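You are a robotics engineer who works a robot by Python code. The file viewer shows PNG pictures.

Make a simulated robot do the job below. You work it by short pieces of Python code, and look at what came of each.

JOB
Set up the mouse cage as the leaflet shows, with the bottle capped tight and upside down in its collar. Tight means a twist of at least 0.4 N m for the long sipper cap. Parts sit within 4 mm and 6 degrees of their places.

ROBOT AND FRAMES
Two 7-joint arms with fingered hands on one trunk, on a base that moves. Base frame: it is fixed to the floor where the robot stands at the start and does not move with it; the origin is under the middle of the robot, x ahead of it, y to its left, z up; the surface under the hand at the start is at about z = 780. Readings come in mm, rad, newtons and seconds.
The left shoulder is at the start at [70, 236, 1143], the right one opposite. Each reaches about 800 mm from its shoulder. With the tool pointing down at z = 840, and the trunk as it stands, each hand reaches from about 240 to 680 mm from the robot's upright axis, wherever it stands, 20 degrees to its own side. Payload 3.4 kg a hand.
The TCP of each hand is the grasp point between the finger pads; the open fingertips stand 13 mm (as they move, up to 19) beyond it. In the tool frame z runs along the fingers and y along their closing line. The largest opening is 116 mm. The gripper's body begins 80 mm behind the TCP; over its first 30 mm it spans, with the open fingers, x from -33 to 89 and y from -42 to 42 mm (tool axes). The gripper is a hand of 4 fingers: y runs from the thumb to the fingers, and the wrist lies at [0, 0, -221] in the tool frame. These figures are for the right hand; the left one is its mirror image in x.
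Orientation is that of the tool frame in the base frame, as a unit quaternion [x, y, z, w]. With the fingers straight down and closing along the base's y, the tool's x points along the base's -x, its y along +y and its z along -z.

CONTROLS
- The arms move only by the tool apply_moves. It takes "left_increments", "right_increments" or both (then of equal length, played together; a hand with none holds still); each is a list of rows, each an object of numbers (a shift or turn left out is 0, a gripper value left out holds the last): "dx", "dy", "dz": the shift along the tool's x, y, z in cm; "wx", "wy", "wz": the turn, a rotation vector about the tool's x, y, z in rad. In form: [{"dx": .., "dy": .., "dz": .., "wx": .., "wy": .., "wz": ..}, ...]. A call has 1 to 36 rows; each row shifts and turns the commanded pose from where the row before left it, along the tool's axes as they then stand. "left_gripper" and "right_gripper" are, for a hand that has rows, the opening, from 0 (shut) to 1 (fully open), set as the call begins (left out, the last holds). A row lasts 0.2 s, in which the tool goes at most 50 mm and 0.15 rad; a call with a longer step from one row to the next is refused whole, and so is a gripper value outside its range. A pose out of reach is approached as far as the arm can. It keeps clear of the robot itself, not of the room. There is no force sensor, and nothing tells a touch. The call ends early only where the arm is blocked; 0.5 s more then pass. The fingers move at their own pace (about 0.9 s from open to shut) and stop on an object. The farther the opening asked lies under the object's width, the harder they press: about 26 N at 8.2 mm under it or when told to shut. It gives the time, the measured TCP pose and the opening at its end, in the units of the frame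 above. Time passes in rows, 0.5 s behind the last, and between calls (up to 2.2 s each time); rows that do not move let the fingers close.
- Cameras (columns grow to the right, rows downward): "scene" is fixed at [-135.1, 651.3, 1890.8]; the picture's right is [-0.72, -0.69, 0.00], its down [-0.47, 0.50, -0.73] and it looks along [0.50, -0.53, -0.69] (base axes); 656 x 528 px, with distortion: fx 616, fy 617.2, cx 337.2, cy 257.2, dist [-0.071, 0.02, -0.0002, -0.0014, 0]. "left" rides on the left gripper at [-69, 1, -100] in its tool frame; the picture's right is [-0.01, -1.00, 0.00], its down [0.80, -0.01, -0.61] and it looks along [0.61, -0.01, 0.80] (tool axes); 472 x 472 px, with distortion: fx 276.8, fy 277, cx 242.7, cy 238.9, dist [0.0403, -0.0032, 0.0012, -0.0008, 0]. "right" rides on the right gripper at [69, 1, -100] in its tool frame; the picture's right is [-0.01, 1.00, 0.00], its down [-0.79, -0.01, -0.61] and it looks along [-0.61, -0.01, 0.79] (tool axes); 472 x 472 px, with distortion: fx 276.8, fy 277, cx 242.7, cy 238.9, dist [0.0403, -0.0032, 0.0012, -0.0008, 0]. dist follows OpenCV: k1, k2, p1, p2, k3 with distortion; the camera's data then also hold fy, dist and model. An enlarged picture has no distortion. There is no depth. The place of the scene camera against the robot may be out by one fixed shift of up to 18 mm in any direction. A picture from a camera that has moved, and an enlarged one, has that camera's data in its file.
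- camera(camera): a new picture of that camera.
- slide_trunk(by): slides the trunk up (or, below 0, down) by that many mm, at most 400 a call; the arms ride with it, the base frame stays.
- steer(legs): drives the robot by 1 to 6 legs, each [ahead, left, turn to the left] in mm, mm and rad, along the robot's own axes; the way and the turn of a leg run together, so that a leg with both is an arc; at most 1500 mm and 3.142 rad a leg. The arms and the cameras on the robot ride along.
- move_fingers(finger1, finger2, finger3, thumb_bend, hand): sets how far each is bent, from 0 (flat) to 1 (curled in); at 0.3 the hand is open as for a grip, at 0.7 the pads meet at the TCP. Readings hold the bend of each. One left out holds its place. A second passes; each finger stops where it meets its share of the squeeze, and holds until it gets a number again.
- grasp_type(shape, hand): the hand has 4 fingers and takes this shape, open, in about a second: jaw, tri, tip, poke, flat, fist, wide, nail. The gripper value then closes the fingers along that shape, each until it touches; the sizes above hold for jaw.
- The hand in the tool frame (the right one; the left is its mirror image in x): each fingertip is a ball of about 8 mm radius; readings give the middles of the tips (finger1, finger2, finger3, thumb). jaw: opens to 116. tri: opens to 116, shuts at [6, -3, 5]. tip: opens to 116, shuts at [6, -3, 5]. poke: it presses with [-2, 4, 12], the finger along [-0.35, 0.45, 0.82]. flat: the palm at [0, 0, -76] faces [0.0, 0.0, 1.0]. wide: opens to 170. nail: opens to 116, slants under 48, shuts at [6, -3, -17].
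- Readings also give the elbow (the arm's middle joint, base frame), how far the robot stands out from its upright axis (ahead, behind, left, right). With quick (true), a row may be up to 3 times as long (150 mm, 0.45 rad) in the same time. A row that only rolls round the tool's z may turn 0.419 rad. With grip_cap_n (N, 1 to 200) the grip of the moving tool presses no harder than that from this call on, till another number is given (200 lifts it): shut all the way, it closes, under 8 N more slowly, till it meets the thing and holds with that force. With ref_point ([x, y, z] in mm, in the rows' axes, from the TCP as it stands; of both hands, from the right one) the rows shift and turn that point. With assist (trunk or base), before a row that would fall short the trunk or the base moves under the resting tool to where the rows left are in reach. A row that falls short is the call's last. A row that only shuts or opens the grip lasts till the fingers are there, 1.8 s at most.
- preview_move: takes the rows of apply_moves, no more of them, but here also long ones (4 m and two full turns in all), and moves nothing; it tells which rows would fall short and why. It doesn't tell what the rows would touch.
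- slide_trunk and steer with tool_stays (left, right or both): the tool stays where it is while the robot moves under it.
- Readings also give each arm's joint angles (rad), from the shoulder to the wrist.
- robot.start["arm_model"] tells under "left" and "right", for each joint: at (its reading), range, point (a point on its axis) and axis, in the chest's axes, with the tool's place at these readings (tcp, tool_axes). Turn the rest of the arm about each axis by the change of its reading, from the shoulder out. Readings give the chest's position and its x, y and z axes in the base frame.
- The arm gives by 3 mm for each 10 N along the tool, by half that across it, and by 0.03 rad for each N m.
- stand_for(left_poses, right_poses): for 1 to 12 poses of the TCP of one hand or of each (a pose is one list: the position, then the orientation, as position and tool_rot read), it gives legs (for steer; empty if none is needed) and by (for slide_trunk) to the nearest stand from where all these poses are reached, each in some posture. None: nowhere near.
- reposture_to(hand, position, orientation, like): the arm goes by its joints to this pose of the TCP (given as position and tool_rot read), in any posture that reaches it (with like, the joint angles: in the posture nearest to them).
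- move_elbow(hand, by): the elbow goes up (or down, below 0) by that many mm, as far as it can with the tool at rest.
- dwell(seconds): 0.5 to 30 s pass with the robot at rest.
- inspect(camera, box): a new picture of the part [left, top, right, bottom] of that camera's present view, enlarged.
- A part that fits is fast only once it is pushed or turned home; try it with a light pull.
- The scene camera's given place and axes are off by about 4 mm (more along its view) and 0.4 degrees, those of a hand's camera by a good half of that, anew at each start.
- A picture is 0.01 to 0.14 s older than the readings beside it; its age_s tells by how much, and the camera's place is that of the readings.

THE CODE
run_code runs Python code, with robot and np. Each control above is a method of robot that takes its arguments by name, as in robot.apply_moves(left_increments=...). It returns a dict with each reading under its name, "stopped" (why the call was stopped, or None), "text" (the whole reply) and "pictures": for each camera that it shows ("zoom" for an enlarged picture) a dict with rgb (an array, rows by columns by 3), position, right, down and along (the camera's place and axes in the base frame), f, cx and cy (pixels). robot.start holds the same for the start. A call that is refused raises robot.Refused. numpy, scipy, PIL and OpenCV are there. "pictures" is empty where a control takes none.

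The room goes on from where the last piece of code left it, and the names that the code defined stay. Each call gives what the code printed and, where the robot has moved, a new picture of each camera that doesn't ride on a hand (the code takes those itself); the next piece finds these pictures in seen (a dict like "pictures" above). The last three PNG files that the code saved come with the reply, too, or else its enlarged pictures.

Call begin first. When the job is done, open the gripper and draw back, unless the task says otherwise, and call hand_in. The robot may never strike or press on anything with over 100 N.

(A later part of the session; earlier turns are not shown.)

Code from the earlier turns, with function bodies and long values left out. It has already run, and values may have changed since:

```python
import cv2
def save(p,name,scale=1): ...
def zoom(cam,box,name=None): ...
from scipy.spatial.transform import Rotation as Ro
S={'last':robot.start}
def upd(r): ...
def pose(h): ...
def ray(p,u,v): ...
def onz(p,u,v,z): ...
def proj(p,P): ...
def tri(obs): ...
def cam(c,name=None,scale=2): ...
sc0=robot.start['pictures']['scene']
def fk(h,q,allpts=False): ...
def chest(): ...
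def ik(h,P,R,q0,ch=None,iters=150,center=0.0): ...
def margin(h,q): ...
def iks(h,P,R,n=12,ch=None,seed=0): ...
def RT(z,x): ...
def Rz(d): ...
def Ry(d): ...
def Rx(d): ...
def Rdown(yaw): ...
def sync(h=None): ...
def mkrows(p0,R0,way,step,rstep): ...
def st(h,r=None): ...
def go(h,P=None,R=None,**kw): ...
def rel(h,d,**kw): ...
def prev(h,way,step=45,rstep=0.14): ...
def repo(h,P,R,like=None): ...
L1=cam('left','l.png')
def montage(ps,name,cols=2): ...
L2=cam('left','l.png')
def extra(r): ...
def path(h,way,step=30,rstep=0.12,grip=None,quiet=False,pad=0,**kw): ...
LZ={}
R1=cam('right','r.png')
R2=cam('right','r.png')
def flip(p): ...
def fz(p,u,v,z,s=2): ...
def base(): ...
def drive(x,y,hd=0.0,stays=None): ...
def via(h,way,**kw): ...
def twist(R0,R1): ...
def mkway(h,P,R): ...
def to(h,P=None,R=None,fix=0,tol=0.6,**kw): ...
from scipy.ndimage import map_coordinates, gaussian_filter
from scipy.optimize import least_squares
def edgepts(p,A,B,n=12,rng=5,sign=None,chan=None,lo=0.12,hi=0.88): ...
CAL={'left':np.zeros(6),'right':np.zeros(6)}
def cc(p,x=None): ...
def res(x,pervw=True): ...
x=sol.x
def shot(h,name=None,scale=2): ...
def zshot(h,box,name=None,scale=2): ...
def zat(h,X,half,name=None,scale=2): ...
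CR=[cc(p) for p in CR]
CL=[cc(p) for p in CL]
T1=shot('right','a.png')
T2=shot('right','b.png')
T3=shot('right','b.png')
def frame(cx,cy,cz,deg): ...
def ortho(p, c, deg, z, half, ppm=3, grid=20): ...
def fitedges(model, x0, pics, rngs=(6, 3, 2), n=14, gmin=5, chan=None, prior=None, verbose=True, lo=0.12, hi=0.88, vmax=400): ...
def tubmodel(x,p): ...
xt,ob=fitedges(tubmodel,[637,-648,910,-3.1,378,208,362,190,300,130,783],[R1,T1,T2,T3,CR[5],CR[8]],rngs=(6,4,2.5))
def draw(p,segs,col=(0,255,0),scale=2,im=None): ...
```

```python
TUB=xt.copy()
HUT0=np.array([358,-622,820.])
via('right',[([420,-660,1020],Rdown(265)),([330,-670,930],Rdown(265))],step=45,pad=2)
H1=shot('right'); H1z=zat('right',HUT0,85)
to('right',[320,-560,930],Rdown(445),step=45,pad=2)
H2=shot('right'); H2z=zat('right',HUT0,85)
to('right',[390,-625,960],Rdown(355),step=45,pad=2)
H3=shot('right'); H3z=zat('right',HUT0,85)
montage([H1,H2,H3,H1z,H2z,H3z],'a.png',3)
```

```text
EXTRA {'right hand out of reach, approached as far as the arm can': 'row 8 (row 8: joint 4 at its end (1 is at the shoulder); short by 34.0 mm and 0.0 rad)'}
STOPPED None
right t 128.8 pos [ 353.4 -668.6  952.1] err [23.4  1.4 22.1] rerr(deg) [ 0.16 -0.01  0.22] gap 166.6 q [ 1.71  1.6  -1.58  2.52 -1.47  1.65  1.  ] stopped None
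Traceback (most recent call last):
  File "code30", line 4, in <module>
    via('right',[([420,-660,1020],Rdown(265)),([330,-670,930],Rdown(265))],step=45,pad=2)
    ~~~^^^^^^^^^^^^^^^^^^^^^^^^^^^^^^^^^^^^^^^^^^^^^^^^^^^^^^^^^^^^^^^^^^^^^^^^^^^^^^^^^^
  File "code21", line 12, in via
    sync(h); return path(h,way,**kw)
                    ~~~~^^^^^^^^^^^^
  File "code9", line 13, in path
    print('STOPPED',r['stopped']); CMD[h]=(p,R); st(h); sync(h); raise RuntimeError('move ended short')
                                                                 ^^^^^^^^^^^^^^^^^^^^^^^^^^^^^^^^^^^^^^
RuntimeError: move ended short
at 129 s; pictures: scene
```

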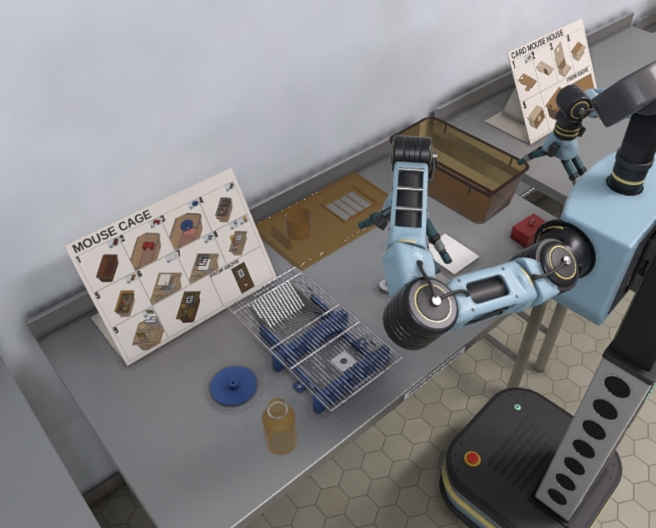

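```python
H1=shot('right'); H1z=zat('right',HUT0,85)
drive(-35,-380)
to('right',[290,-570,940],Rdown(445),step=45,pad=2)
H2=shot('right'); H2z=zat('right',HUT0,85)
to('right',[380,-625,970],Rdown(355),step=45,pad=2)
H3=shot('right'); H3z=zat('right',HUT0,85)
to('right',[300,-620,910],Rdown(175),step=45,pad=2)
H4=shot('right'); H4z=zat('right',HUT0,95)
montage([H1,H2,H3,H4,H1z,H2z,H3z,H4z],'a.png',4)
```

```text
base [ -34.7 -380.8   -0. ] stopped None {} out [449.0, 263.0, 563.0, 575.0]
left [ 310.5  -96.2 1060.8]
right [ 262.1 -667.5  953.2]
right t 139.1 pos [ 290.5 -569.3  940.7] err [0.5 0.7 0.7] rerr(deg) [ 0.09  0.24 -0.27] gap 167.0 q [ 1.71  1.13 -1.63  2.42 -1.48  1.57 -1.78] stopped None
right t 142.4 pos [ 379.7 -625.4  968.4] err [-0.3 -0.4 -1.6] rerr(deg) [ 0.11 -0.12  0.19] gap 167.0 q [ 1.7   1.13 -1.57  2.06 -1.47  1.64 -0.56] stopped None
right t 148.3 pos [ 299.  -619.3  909.6] err [-1.   0.7 -0.4] rerr(deg) [-0.35 -0.1   0.07] gap 166.6 q [ 1.75  1.31 -1.78  2.4  -1.58  1.51  2.74] stopped None
at 148 s; pictures: scene, a.png
```

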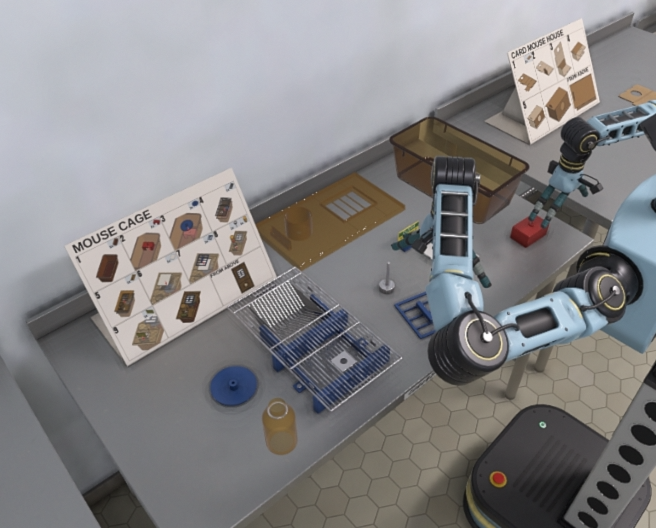

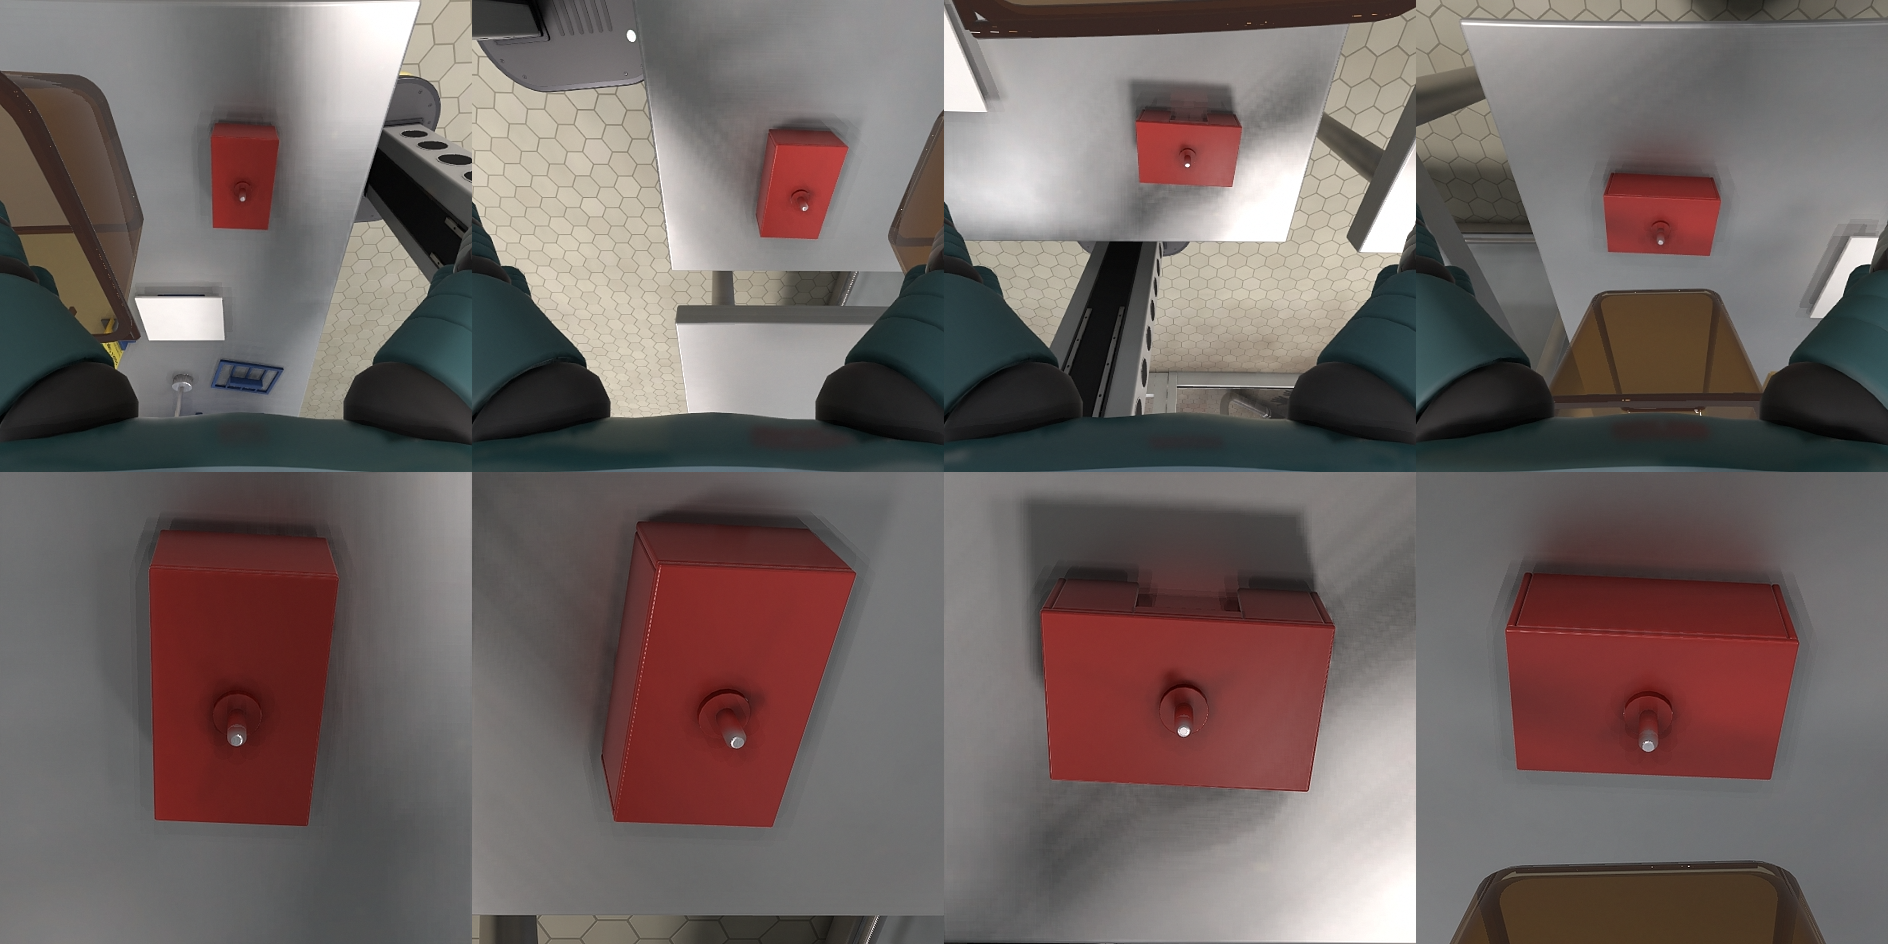

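```python
hc={'+-':[(H1z,150,95),(H2z,300,354),(H3z,390,154),(H4z,102,297)],'--':[(H1z,338,103),(H2z,143,349),(H3z,364,319),(H4z,91,156)],
'-+':[(H1z,308,353),(H2z,187,92),(H3z,107,306),(H4z,382,168)],'++':[(H1z,155,347),(H2z,383,101),(H3z,98,139),(H4z,356,307)],
'b--':[(H1z,326,66),(H4z,109,101)],'b-+':[(H2z,166,50),(H4z,363,112)],'pin':[(H1z,237,267),(H2z,266,270),(H3z,240,259),(H4z,232,273)],
'boss':[(H1z,237,244),(H2z,252,243),(H3z,240,237),(H4z,232,244)]}
HC={}
for k,v in hc.items(): HC[k],e=tri(v); print(k,HC[k],e)
print('len',np.linalg.norm(HC['++']-HC['+-']),np.linalg.norm(HC['-+']-HC['--']),'wid',np.linalg.norm(HC['++']-HC['-+']),np.linalg.norm(HC['+-']-HC['--']))
d=HC['++']-HC['+-']+HC['-+']-HC['--']; print('ang',np.degrees(np.arctan2(d[1],d[0]))-90, 'ctr',np.mean([HC[k] for k in ('++','+-','-+','--')],0))
# leaflet plane
pts=[tri([(L1,331/2,12/2),(L2,360/2,322/2)])[0],tri([(L1,549/2,29/2),(L2,538/2,333/2)])[0],tri([(L1,590/2,378/2),(L2,591/2,604/2)])[0],tri([(L1,362/2,357/2),(L2,369/2,583/2)])[0]]
print(pts)
for k in LZ: LZ[k]['hand']='left'; LZ[k]=cc(LZ[k])
```

```text
+- [ 379.88 -670.33  821.92] [1.2, 2.6, 1.0, 1.3]
-- [ 325.26 -662.91  822.09] [0.9, 2.6, 1.0, 1.5]
-+ [ 337.41 -574.7   821.86] [1.4, 2.4, 0.7, 1.7]
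++ [ 392.05 -582.16  822.18] [1.1, 2.2, 1.2, 1.3]
b-- [ 324.02 -662.46  782.53] [0.6, 0.6]
b-+ [ 339.81 -575.09  775.98] [1.2, 1.2]
pin [ 358.64 -622.61  841.34] [1.1, 2.6, 1.0, 1.6]
boss [ 358.87 -622.52  825.33] [1.5, 2.1, 0.9, 1.5]
len 89.0037706048479 89.03588692039213 wid 55.15586139635879 55.12169091586673
ang -7.851501590929814 ctr [ 358.65 -622.52  822.01]
[array([862.53, 265.47, 936.14]), array([847.82, 164.17, 941.2 ]), array([752.38, 121.14, 793.25]), array([772.01, 274.43, 782.79])]
at 148 s; pictures: none, as the robot has not moved
```

```python
# grid points (col,row) -> pixel at 2x in L2 and L1
gp2={(0,0):(153,123),(1,0):(355,139),(2,0):(553,149),(3,0):(766,158),(0,1):(182,308),(1,1):(358,321),(2,1):(538,333),(3,1):(724,344),(0,2):(205,451),(1,2):(365,463),(1,3):(367,583),(2.5,3):(591,604)}
gp1={(1,1):(329,11),(2,1):(549,29),(3,1):(776,44),(0,2):(167,200),(1,2):(348,219),(3,2):(711,249),(4,2):(893,265),(1,3):(362,357),(2.5,3):(590,378)}
def LP(x,c,r):
    R=Ro.from_rotvec(x[3:6]).as_matrix()@LR0
    return x[:3]+np.multiply.outer(np.array(c)*x[6],R[:,0])+np.multiply.outer(np.array(r)*x[7],R[:,1])
a=np.array([-0.09,-1,0]); a/=np.linalg.norm(a); b=np.array([-0.51,0.046,-0.86]); b-=a*(a@b); b/=np.linalg.norm(b); LR0=np.stack([a,b,np.cross(a,b)],1)
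def rs(x):
    r=[]
    for p,g in ((L2,gp2),(L1,gp1)):
        for (c,rw),(u,v) in g.items():
            if c!=2.5: r+=list(proj(p,LP(x,c,rw))[0]-np.array([u,v])/2+0.25)
    return np.array(r)
s=least_squares(rs,[900,350,1010,0,0,0,95,85]); xl=s.x; print(xl,np.abs(s.fun).max())
lines=[((0,r),(4,r)) for r in range(4)]+[((c,0),(c,2)) for c in range(5)]+[((0,2),(0,3)),((1,2),(1,3))]
for it in range(2):
    ob=[]
    for p in (L1,L2):
        g=p['rgb'].astype(float).mean(2)
        for li,(A,B) in enumerate(lines):
            A3,B3=LP(xl,*A),LP(xl,*B)
            for t in np.linspace(0.02,0.98,60):
                X=A3+(B3-A3)*t; uv=proj(p,[X,X+(B3-A3)*0.01]); d=uv[1]-uv[0]; d/=np.linalg.norm(d); nn=np.array([-d[1],d[0]])
                if not(4<uv[0,0]<467 and 4<uv[0,1]<400): continue
                ss=np.arange(-2.5,2.51,0.25); pr=map_coordinates(g,[uv[0,1]+ss*nn[1],uv[0,0]+ss*nn[0]],order=1)
                if min(pr[0],pr[-1])<190 or abs(pr[0]-pr[-1])>8 or pr.min()>min(pr[0],pr[-1])-12: continue
                w=np.clip(min(pr[0],pr[-1])-pr-4,0,None); ob.append((p,li,ray(p,*(uv[0]+nn*(w@ss)/w.sum()))[1]))
    def rs(x):
        E=[(LP(x,*A),LP(x,*B)) for A,B in lines]; r=[]
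        for p,li,d in ob:
            N=np.cross(E[li][0]-p['position'],E[li][1]-p['position']); r.append(N@d/np.linalg.norm(N)*277)
        return np.array(r)
    s=least_squares(rs,xl,loss='cauchy',f_scale=0.3); xl=s.x; print(len(ob),xl,np.median(np.abs(s.fun)))
def rect(p,c0,c1,r0,r1,ppm=9):
    cs=np.arange(c0,c1,1/ppm/xl[6]); rr=np.arange(r0,r1,1/ppm/xl[7]); C,Rr=np.meshgrid(cs,rr)
    uv=proj(p,LP(xl,C.ravel(),Rr.ravel())).astype(np.float32)
    return cv2.remap(p['rgb'],uv[:,0].reshape(C.shape),uv[:,1].reshape(C.shape),cv2.INTER_CUBIC)
ra,rb=rect(LZ['p3a'],2,3,0,1,12),rect(LZ['p3b'],2,3,0,1,12); P3=np.where(cv2.erode((ra.sum(2)>0).astype(np.uint8),np.ones((9,9)))[...,None]>0,ra,rb)
P2=rect(LZ['p2'],1,2,0,1,12); P4=rect(LZ['p4'],3,4,0,1,12); P1=rect(LZ['p1'],0,1,0,1,12)
br=lambda i: np.clip(i.astype(float)*1.45,0,255).astype(np.uint8)
save(br(P3),'a.png'); save(br(P2),'b.png'); save(br(P4),'c.png'); print(P3.shape)
```

```text
[ 921.6   367.46 1013.44    0.     -0.      0.    104.76   90.81] 1.2716550558654092
357 [ 918.15  365.81 1015.05    0.     -0.01   -0.    103.64   89.94] 0.14699064397366313
407 [ 914.48  363.99 1016.57    0.     -0.01   -0.    102.47   89.03] 0.17696956568744385
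(1069, 1230, 3)
at 148 s; pictures: a.png, b.png, c.png
```

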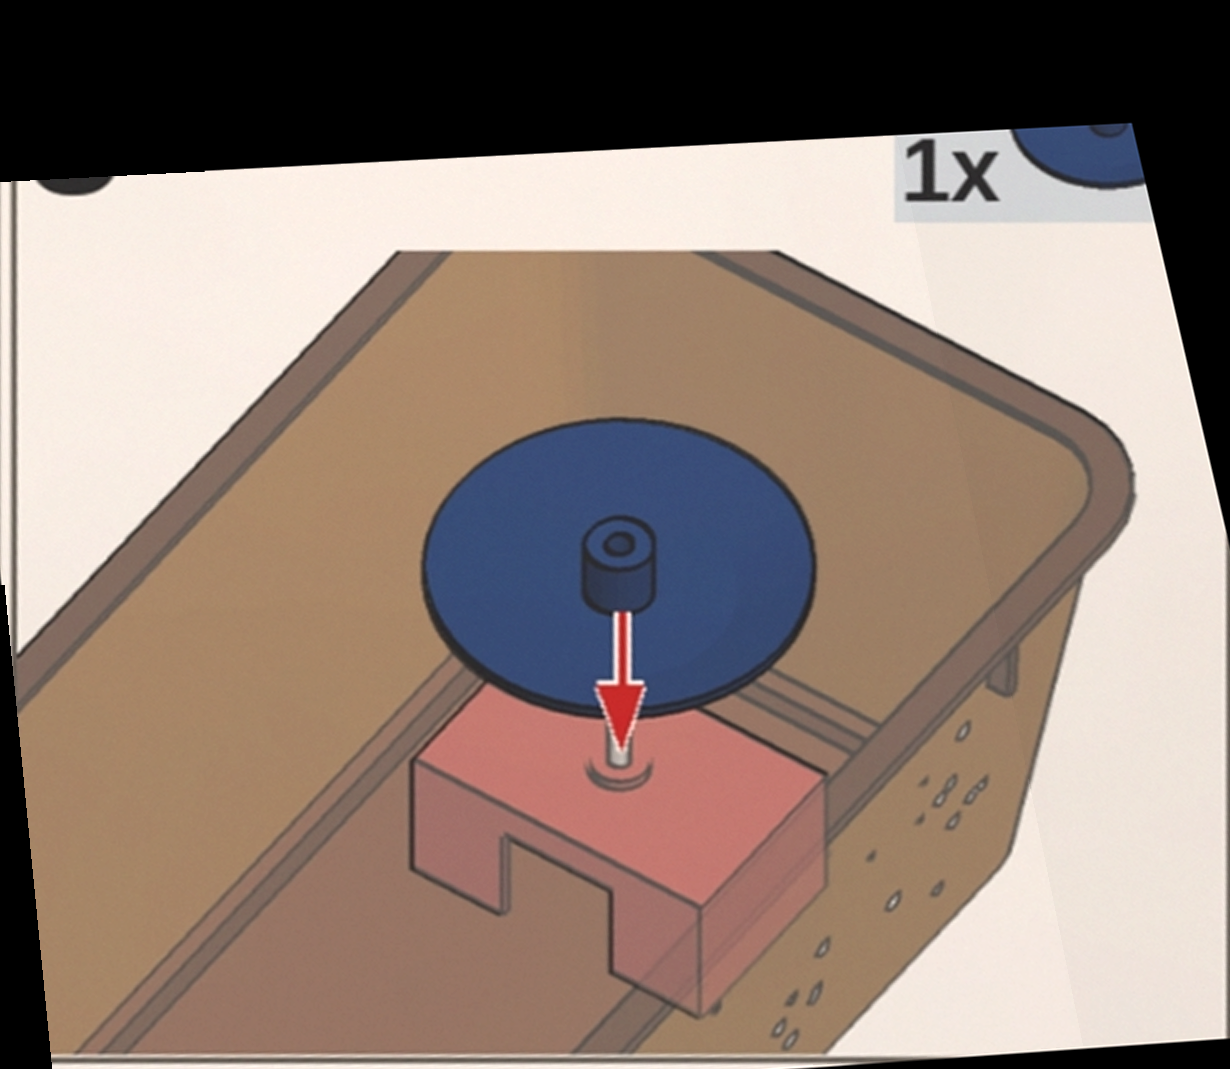

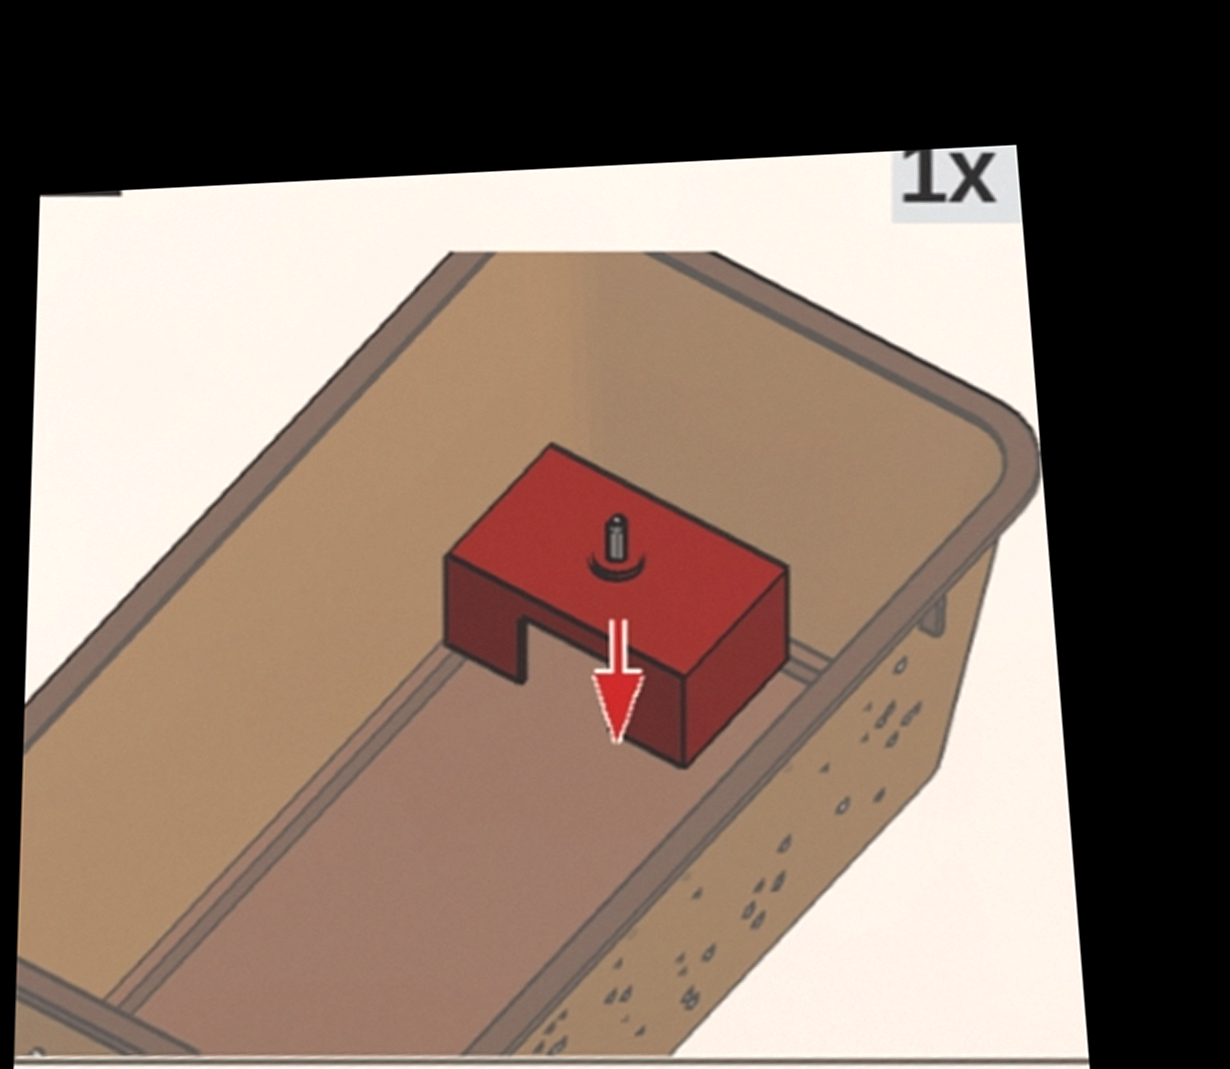

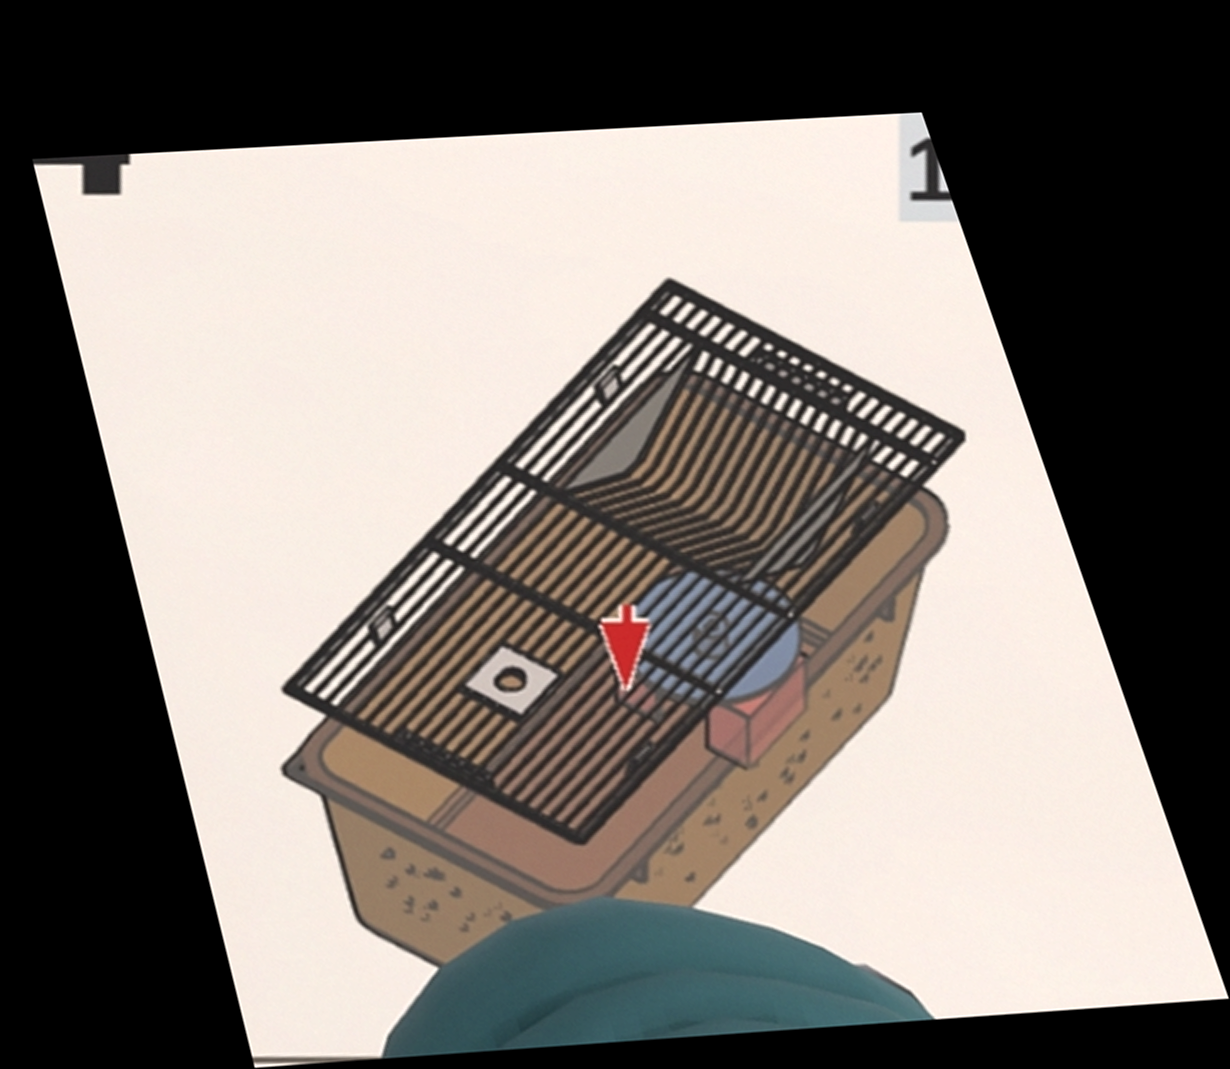

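```python
def Rt(h,camdir,tilt=0):
    c=np.array([np.cos(np.radians(camdir)),np.sin(np.radians(camdir)),0]); t=np.radians(tilt); up=np.array([0,0,1.])
    z=-up*np.cos(t)+c*np.sin(t); x=c*np.cos(t)+up*np.sin(t)
    return RT(z,x if h=='right' else -x)
def shape(h,s):
    r=upd(robot.grasp_type(shape=s,hand=h)); return r
def grip(h,mm=None,val=None,cap=None,rows=1,full=116.0,quiet=False):
    a={h+'_increments':[dict(dx=0.0)]*rows,h+'_gripper':float(np.clip(mm/full,0,1)) if val is None else float(val)}
    if cap is not None: a['grip_cap_n']=cap
    r=upd(robot.apply_moves(**a))
    if not quiet: print(h,'gap',r[h+'_finger_gap'],'bend',r[h+'_bend'],'tips',r[h+'_fingertips'],'pos',r[h+'_position'],extra(r),r['stopped'])
    return r
shape('right','jaw')
Rg=Rt('right',172.15,15); G=np.array([358.6,-622.4,812.])+Rz(-7.85)@np.array([1.3,0,0])
to('right',G+[0,0,70],Rg,step=30,fix=1,grip=0.95,pad=2)
p=shot('right')
def hutsegs(c,deg,zt=822,h=42,R=None):
    R=Rz(deg) if R is None else R
    T=[np.array([c[0],c[1],zt])+R@np.array([sx*27.55,sy*44.5,0]) for sx,sy in ((1,1),(1,-1),(-1,-1),(-1,1))]
    return [(T[i],T[(i+1)%4]) for i in range(4)]
save(draw(p,hutsegs([358.65,-622.5],-7.85)),'a.png'); print(S['last']['right_fingertips'])
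```

```text
right t 151.3 pos [ 358.5 -623.1  881.3] err [-1.39 -0.52 -0.7 ] rerr(deg) [-0.16  0.22  0.35] gap 110.0 q [ 1.64  1.04 -1.79  1.9  -1.37  1.56  2.54] stopped None
[[18.8, 63.5, 5.5], [-19.0, 62.9, 4.9], [-19.1, -63.5, 5.2], [18.6, -62.4, 4.1]]
at 151 s; pictures: scene, a.png
```

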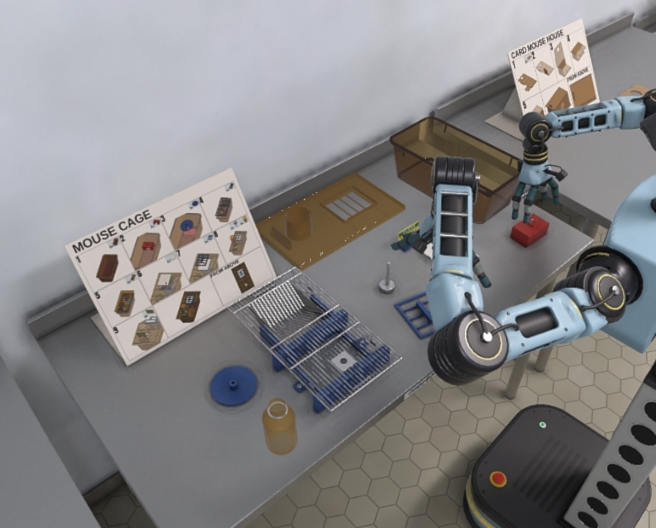

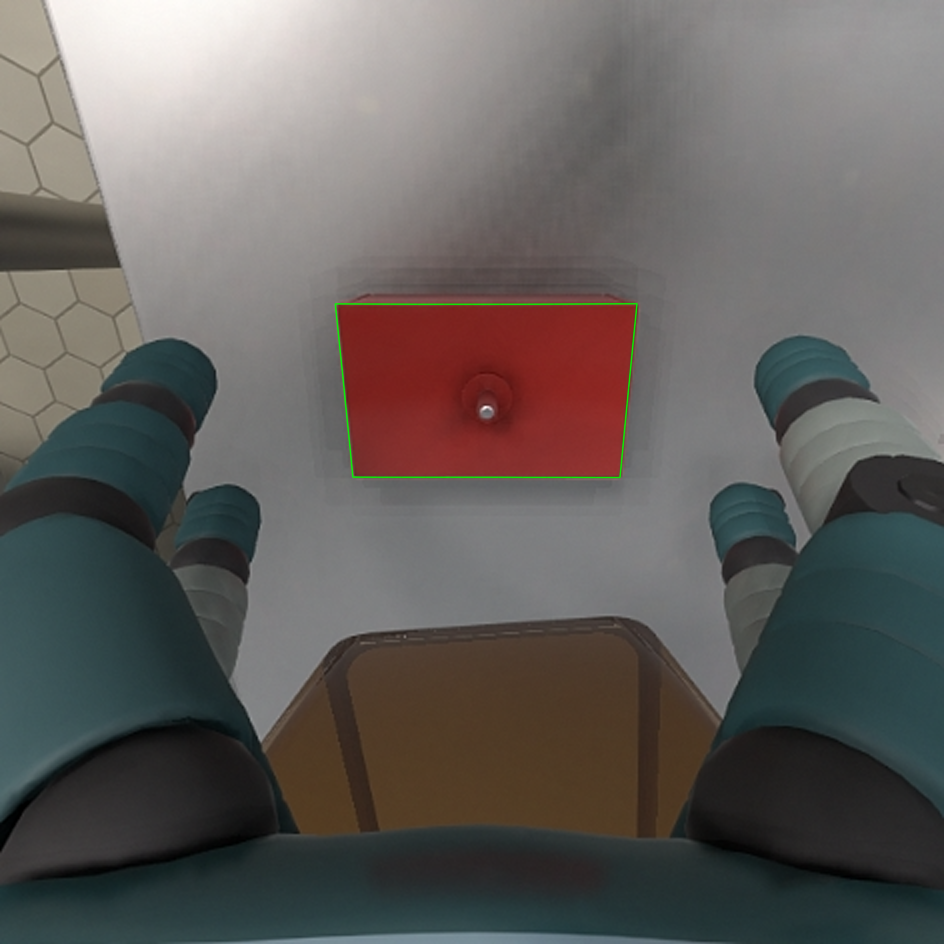

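```python
to('right',G,Rg,step=15,fix=1,tol=1.0,pad=1)
grip('right',val=0,cap=15)
p=shot('right'); i1=draw(p,hutsegs([358.65,-622.5],-7.85))
def hutmodel(x,p):
    R=Ro.from_rotvec(np.radians([x[4],x[5],0])).as_matrix()@Rz(x[3]); c=np.array(x[:3])
    return [(A,B,None) for A,B in hutsegs(c,0,zt=c[2],R=R)]
xh,ob=fitedges(hutmodel,[358.65,-622.5,822,-7.85,0,0],[p],chan=[1,-0.5,-0.5],gmin=3,prior=lambda x:[x[4]*3,x[5]*3,(x[2]-822)*3])
tp,tR=pose('right'); HUTh=(tR.T@(xh[:3]-tp),tR.T@Rz(xh[3])); print(HUTh)
rel('right',[0,0,60],step=12)
p2=shot('right'); tp,tR=pose('right'); c=tp+tR@HUTh[0]
montage([i1,draw(p2,hutsegs(c,0,zt=c[2],R=tR@HUTh[1]))],'a.png')
```

```text
right t 152.8 pos [ 359.8 -622.3  812.6] err [-0.09  0.28  0.6 ] rerr(deg) [ 0.02  0.2  -0.02] gap 109.9 q [ 1.51  1.   -1.84  1.84 -1.47  1.42  2.52] stopped None
right gap 83.8 bend [0.4, 0.4, 0.41, 0.42] tips [[19.3, 50.9, 4.6], [-19.2, 50.9, 5.1], [-18.9, -50.3, 4.6], [19.2, -49.0, 5.0]] pos [359.7, -622.3, 812.7] {} None
n 53 med 0.14 x [ 359.07 -621.8   820.57   -8.61   -0.05   -1.16]
(array([ 2.72,  0.43, -7.42]), array([[-0.97, -0.01,  0.26],
       [-0.01,  1.  ,  0.  ],
       [-0.26, -0.  , -0.97]]))
right t 156.1 pos [ 359.3 -623.7  873.4] err [-0.59 -1.12  1.4 ] rerr(deg) [ 0.12  0.08 -0.03] gap 83.7 q [ 1.6   1.04 -1.77  1.9  -1.39  1.55  2.54] stopped None
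at 156 s; pictures: scene, a.png
```

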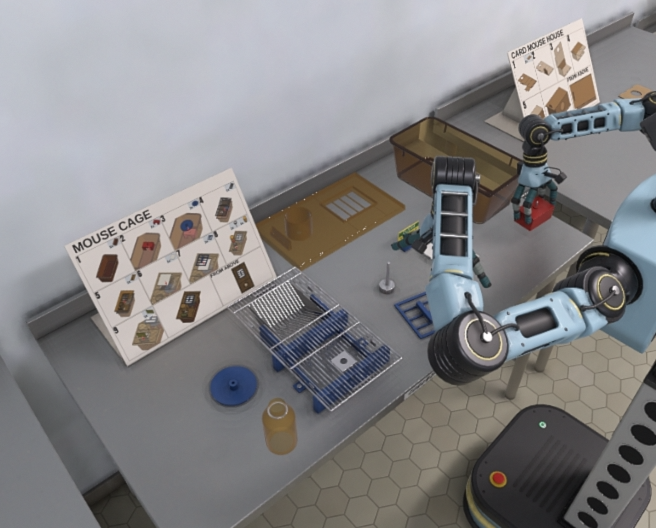

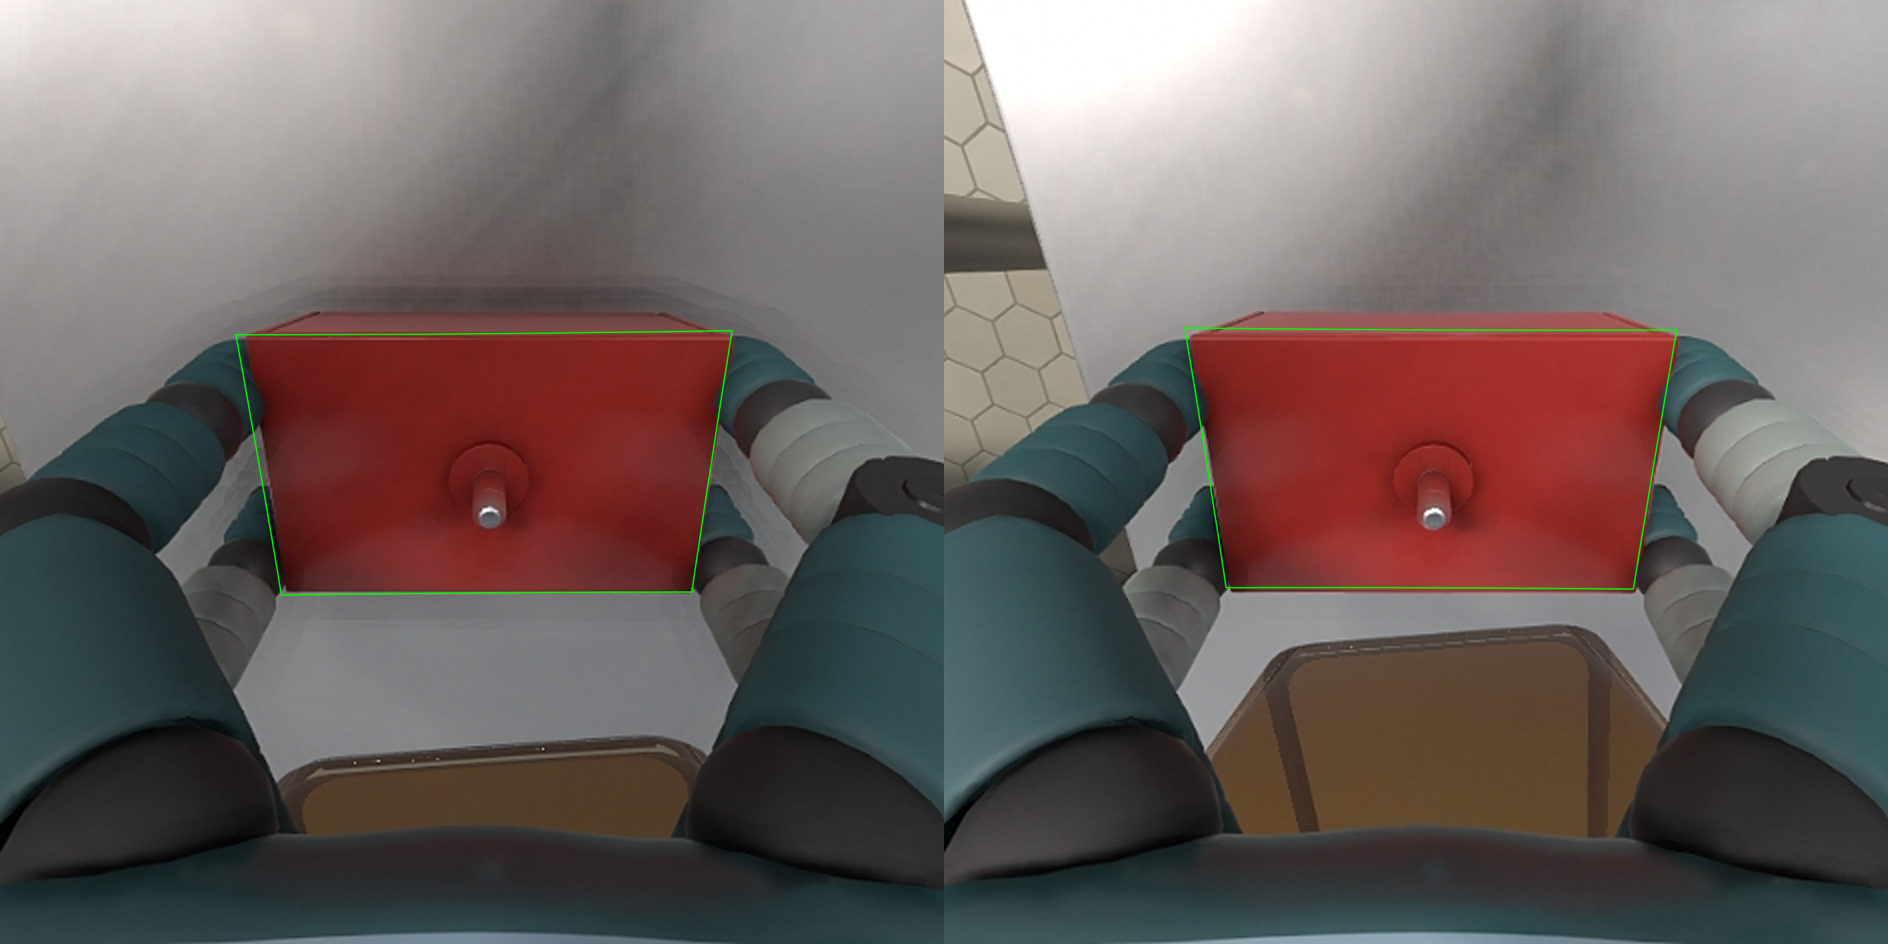

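```python
TF=frame(TUB[0],TUB[1],0,TUB[3])
Rp=Rt('right',-3.05,15)
via('right',[([360,-622,1000],Rg),([400,-625,1000],Rt('right',260,15)),([450,-630,1000],Rp)],step=30,rstep=0.12)
drive(100,-380)
tgt=TF([85,0,825.0])
Rp=Rz(-3.05+180)@HUTh[1].T
Pp=tgt-Rp@HUTh[0]; print(Pp, Rp)
to('right',Pp+[0,0,170],Rp,step=30,pad=2)
to('right',Pp+[0,0,90],Rp,step=20,fix=1,pad=2)
p=shot('right'); tp,tR=pose('right'); c=tp+tR@HUTh[0]
im=draw(p,tubmodel(TUB,p)); save(draw(p,hutsegs(c,0,zt=c[2],R=tR@HUTh[1]),im=im),'a.png')
```

```text
right t 163.2 pos [ 450.7 -628.   999.5] err [ 0.7  2.  -0.5] rerr(deg) [-0.12 -0.06 -0.43] gap 83.7 q [ 1.85  1.08 -1.67  1.99 -1.6   1.51 -0.61] stopped None
base [  99.8  -379.5    -0.01] stopped None {} out [547.0, 263.0, 563.0, 530.0]
left [ 443.7  -94.3 1062.3]
right [ 585.8 -629.3 1000.7]
[ 719.5  -651.91  817.13] [[ 0.96 -0.04  0.26]
 [-0.04 -1.   -0.01]
 [ 0.26  0.   -0.97]]
right t 167.8 pos [ 720.7 -649.4  987.4] err [1.2  2.51 0.27] rerr(deg) [ 0.1   0.03 -0.23] gap 83.7 q [ 1.74  0.74 -1.65  1.3  -1.61  1.42 -0.97] stopped None
right t 169.8 pos [ 721.  -652.9  906.7] err [ 1.5  -0.99 -0.43] rerr(deg) [ 0.09  0.03 -0.11] gap 83.7 q [ 1.65  0.75 -1.74  1.32 -1.64  1.25 -0.95] stopped None
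at 170 s; pictures: scene, a.png
```

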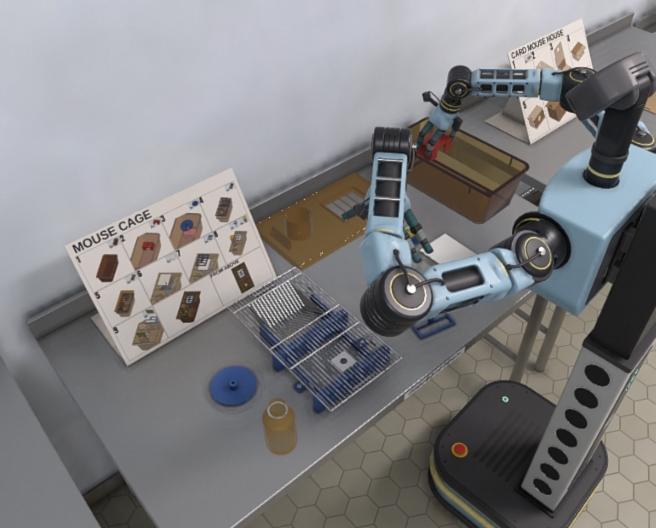

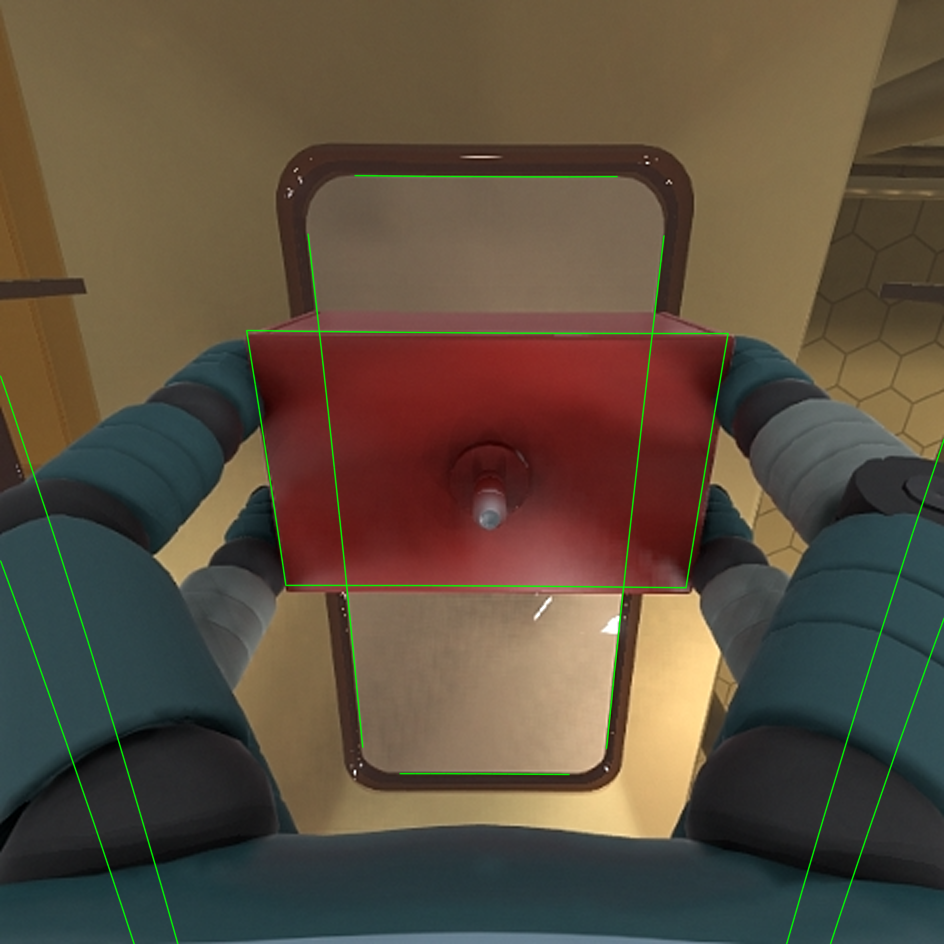

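```python
def rawcam(p):
    x=CAL[p['hand']]; B2=np.stack([p['right'],p['down'],p['along']],1); B=B2@Ro.from_rotvec(x[3:]).as_matrix().T
    return p['position']-B@x[:3],B
MOUNT={}
for h,ps in (('right',CR+[T1,T2,T3,H1,H2,H3,H4,p]),('left',CL)):
    P=np.array([q['tR'].T@(rawcam(q)[0]-q['tp']) for q in ps]); Rr=Ro.from_matrix([q['tR'].T@rawcam(q)[1] for q in ps]); Rm=Rr.mean()
    print(h,P.mean(0),P.std(0),np.degrees((Rm.inv()*Rr).as_rotvec()).std(0)); MOUNT[h]=(P.mean(0),Rm.as_matrix())
for i in range(4):
    r=upd(robot.dwell(seconds=0.5)); q=cam('right'); print(r['right_position'],r['right_tool_rot'],q['position'],r['right_joint angles'],r['chest position'])
```

```text
right [ 69.12   0.53 -99.29] [1.05 0.81 0.66] [0.09 0.08 0.06]
left [ -69.17    1.09 -100.39] [1.01 0.71 0.73] [0.06 0.06 0.07]
[721.1, -652.8, 906.9] [0.991, -0.021, 0.131, 0.003] [ 761.4 -655.3 1021.6] [1.651, 0.754, -1.744, 1.316, -1.639, 1.253, -0.948] [103.6, -378.7, 1137.8]
[721.0, -652.8, 906.9] [0.991, -0.021, 0.131, 0.003] [ 761.4 -655.2 1021.5] [1.651, 0.754, -1.744, 1.316, -1.639, 1.253, -0.948] [103.6, -378.7, 1137.8]
[721.0, -652.8, 906.9] [0.991, -0.021, 0.131, 0.003] [ 761.4 -655.3 1021.5] [1.651, 0.754, -1.744, 1.316, -1.639, 1.253, -0.948] [103.6, -378.7, 1137.8]
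[721.0, -652.8, 906.9] [0.991, -0.021, 0.131, 0.003] [ 761.4 -655.2 1021.5] [1.651, 0.754, -1.744, 1.316, -1.639, 1.253, -0.948] [103.6, -378.7, 1137.8]
at 172 s; pictures: scene
```

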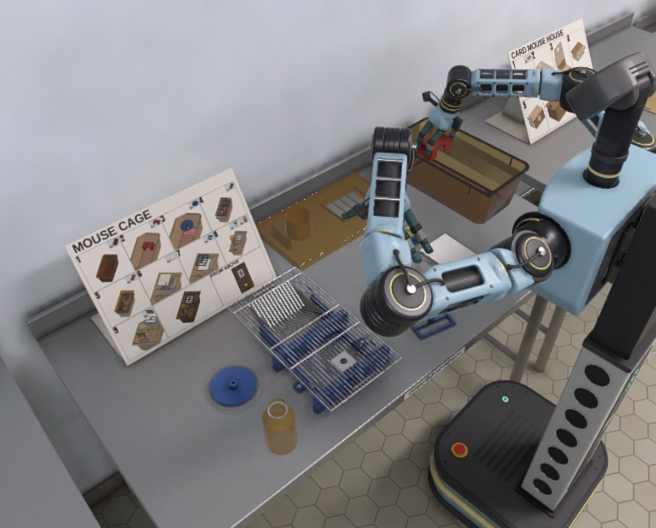

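```python
def tpose(p):
    o,B=rawcam(p); m,Rm=MOUNT[p['hand']]; R=B@Rm.T; return o-R@m,R
def floormodel(x,p):
    F=frame(x[0],x[1],x[2],x[3]); l,w=TUB[8]/2,TUB[9]/2; out=[]
    for a,b,c in [((l,-w+20),(l,w-20),(0,0)),((-l,-w+20),(-l,w-20),(0,0)),((-l+20,w),(20,w),(0,0)),((-l+20,-w),(20,-w),(0,0)),((l-20,w),(l-45,w),(120,0)),((l-20,-w),(l-45,-w),(120,0))]:
        out.append((F([*a,0]),F([*b,0]),F([*c,0])))
    return out
def hutrel():
    p=shot('right'); tp,tR=tpose(p); c=tp+tR@HUTh[0]; Rh=tR@HUTh[1]
    xh,_=fitedges(hutmodel,[*c,np.degrees(np.arctan2(Rh[1,0],Rh[0,0])),0,0],[p],chan=[1,-0.5,-0.5],gmin=3,prior=lambda x:[x[4]*3,x[5]*3],rngs=(4,2.5))
    xf,_=fitedges(floormodel,[TUB[0],TUB[1],TUB[10],TUB[3]],[p],rngs=(4,2.5))
    d=(xh[:3]-xf[:3])@Rz(xf[3]); print('hut top in tub frame',d,'angle',(xh[3]-xf[3])%360-180)
    return p,xh,xf,d
p,xh,xf,d=hutrel()
rel('right',Rz(TUB[3])@np.array([85-d[0],-d[1],-60]),step=15,pad=2)
p,xh,xf,d=hutrel()
save(draw(p,hutmodel(xh,p)+floormodel(xf,p)),'a.png')
zoom('scene',[380,90,550,227],'b.png')
```

```text
n 48 med 0.19 x [ 721.15 -653.78  916.28  176.57    0.02    0.68]
n 75 med 0.21 x [ 635.68 -647.75  782.32   -3.  ]
hut top in tub frame [ 85.67  -1.54 133.96] angle -0.4233017504296299
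right t 173.3 pos [ 719.1 -651.2  847.9] err [ 0.19 -0.86  0.77] rerr(deg) [-0.27 -0.07 -0.05] gap 83.7 q [ 1.55  0.74 -1.77  1.3  -1.7   1.14 -0.92] stopped None
n 53 med 0.17 x [ 718.8  -651.97  855.52  176.49   -0.07    0.71]
n 66 med 0.06 x [ 634.78 -646.97  782.34   -3.08]
hut top in tub frame [84.17 -0.47 73.18] angle -0.42178383823497256
at 173 s; pictures: scene, a.png, b.png
```

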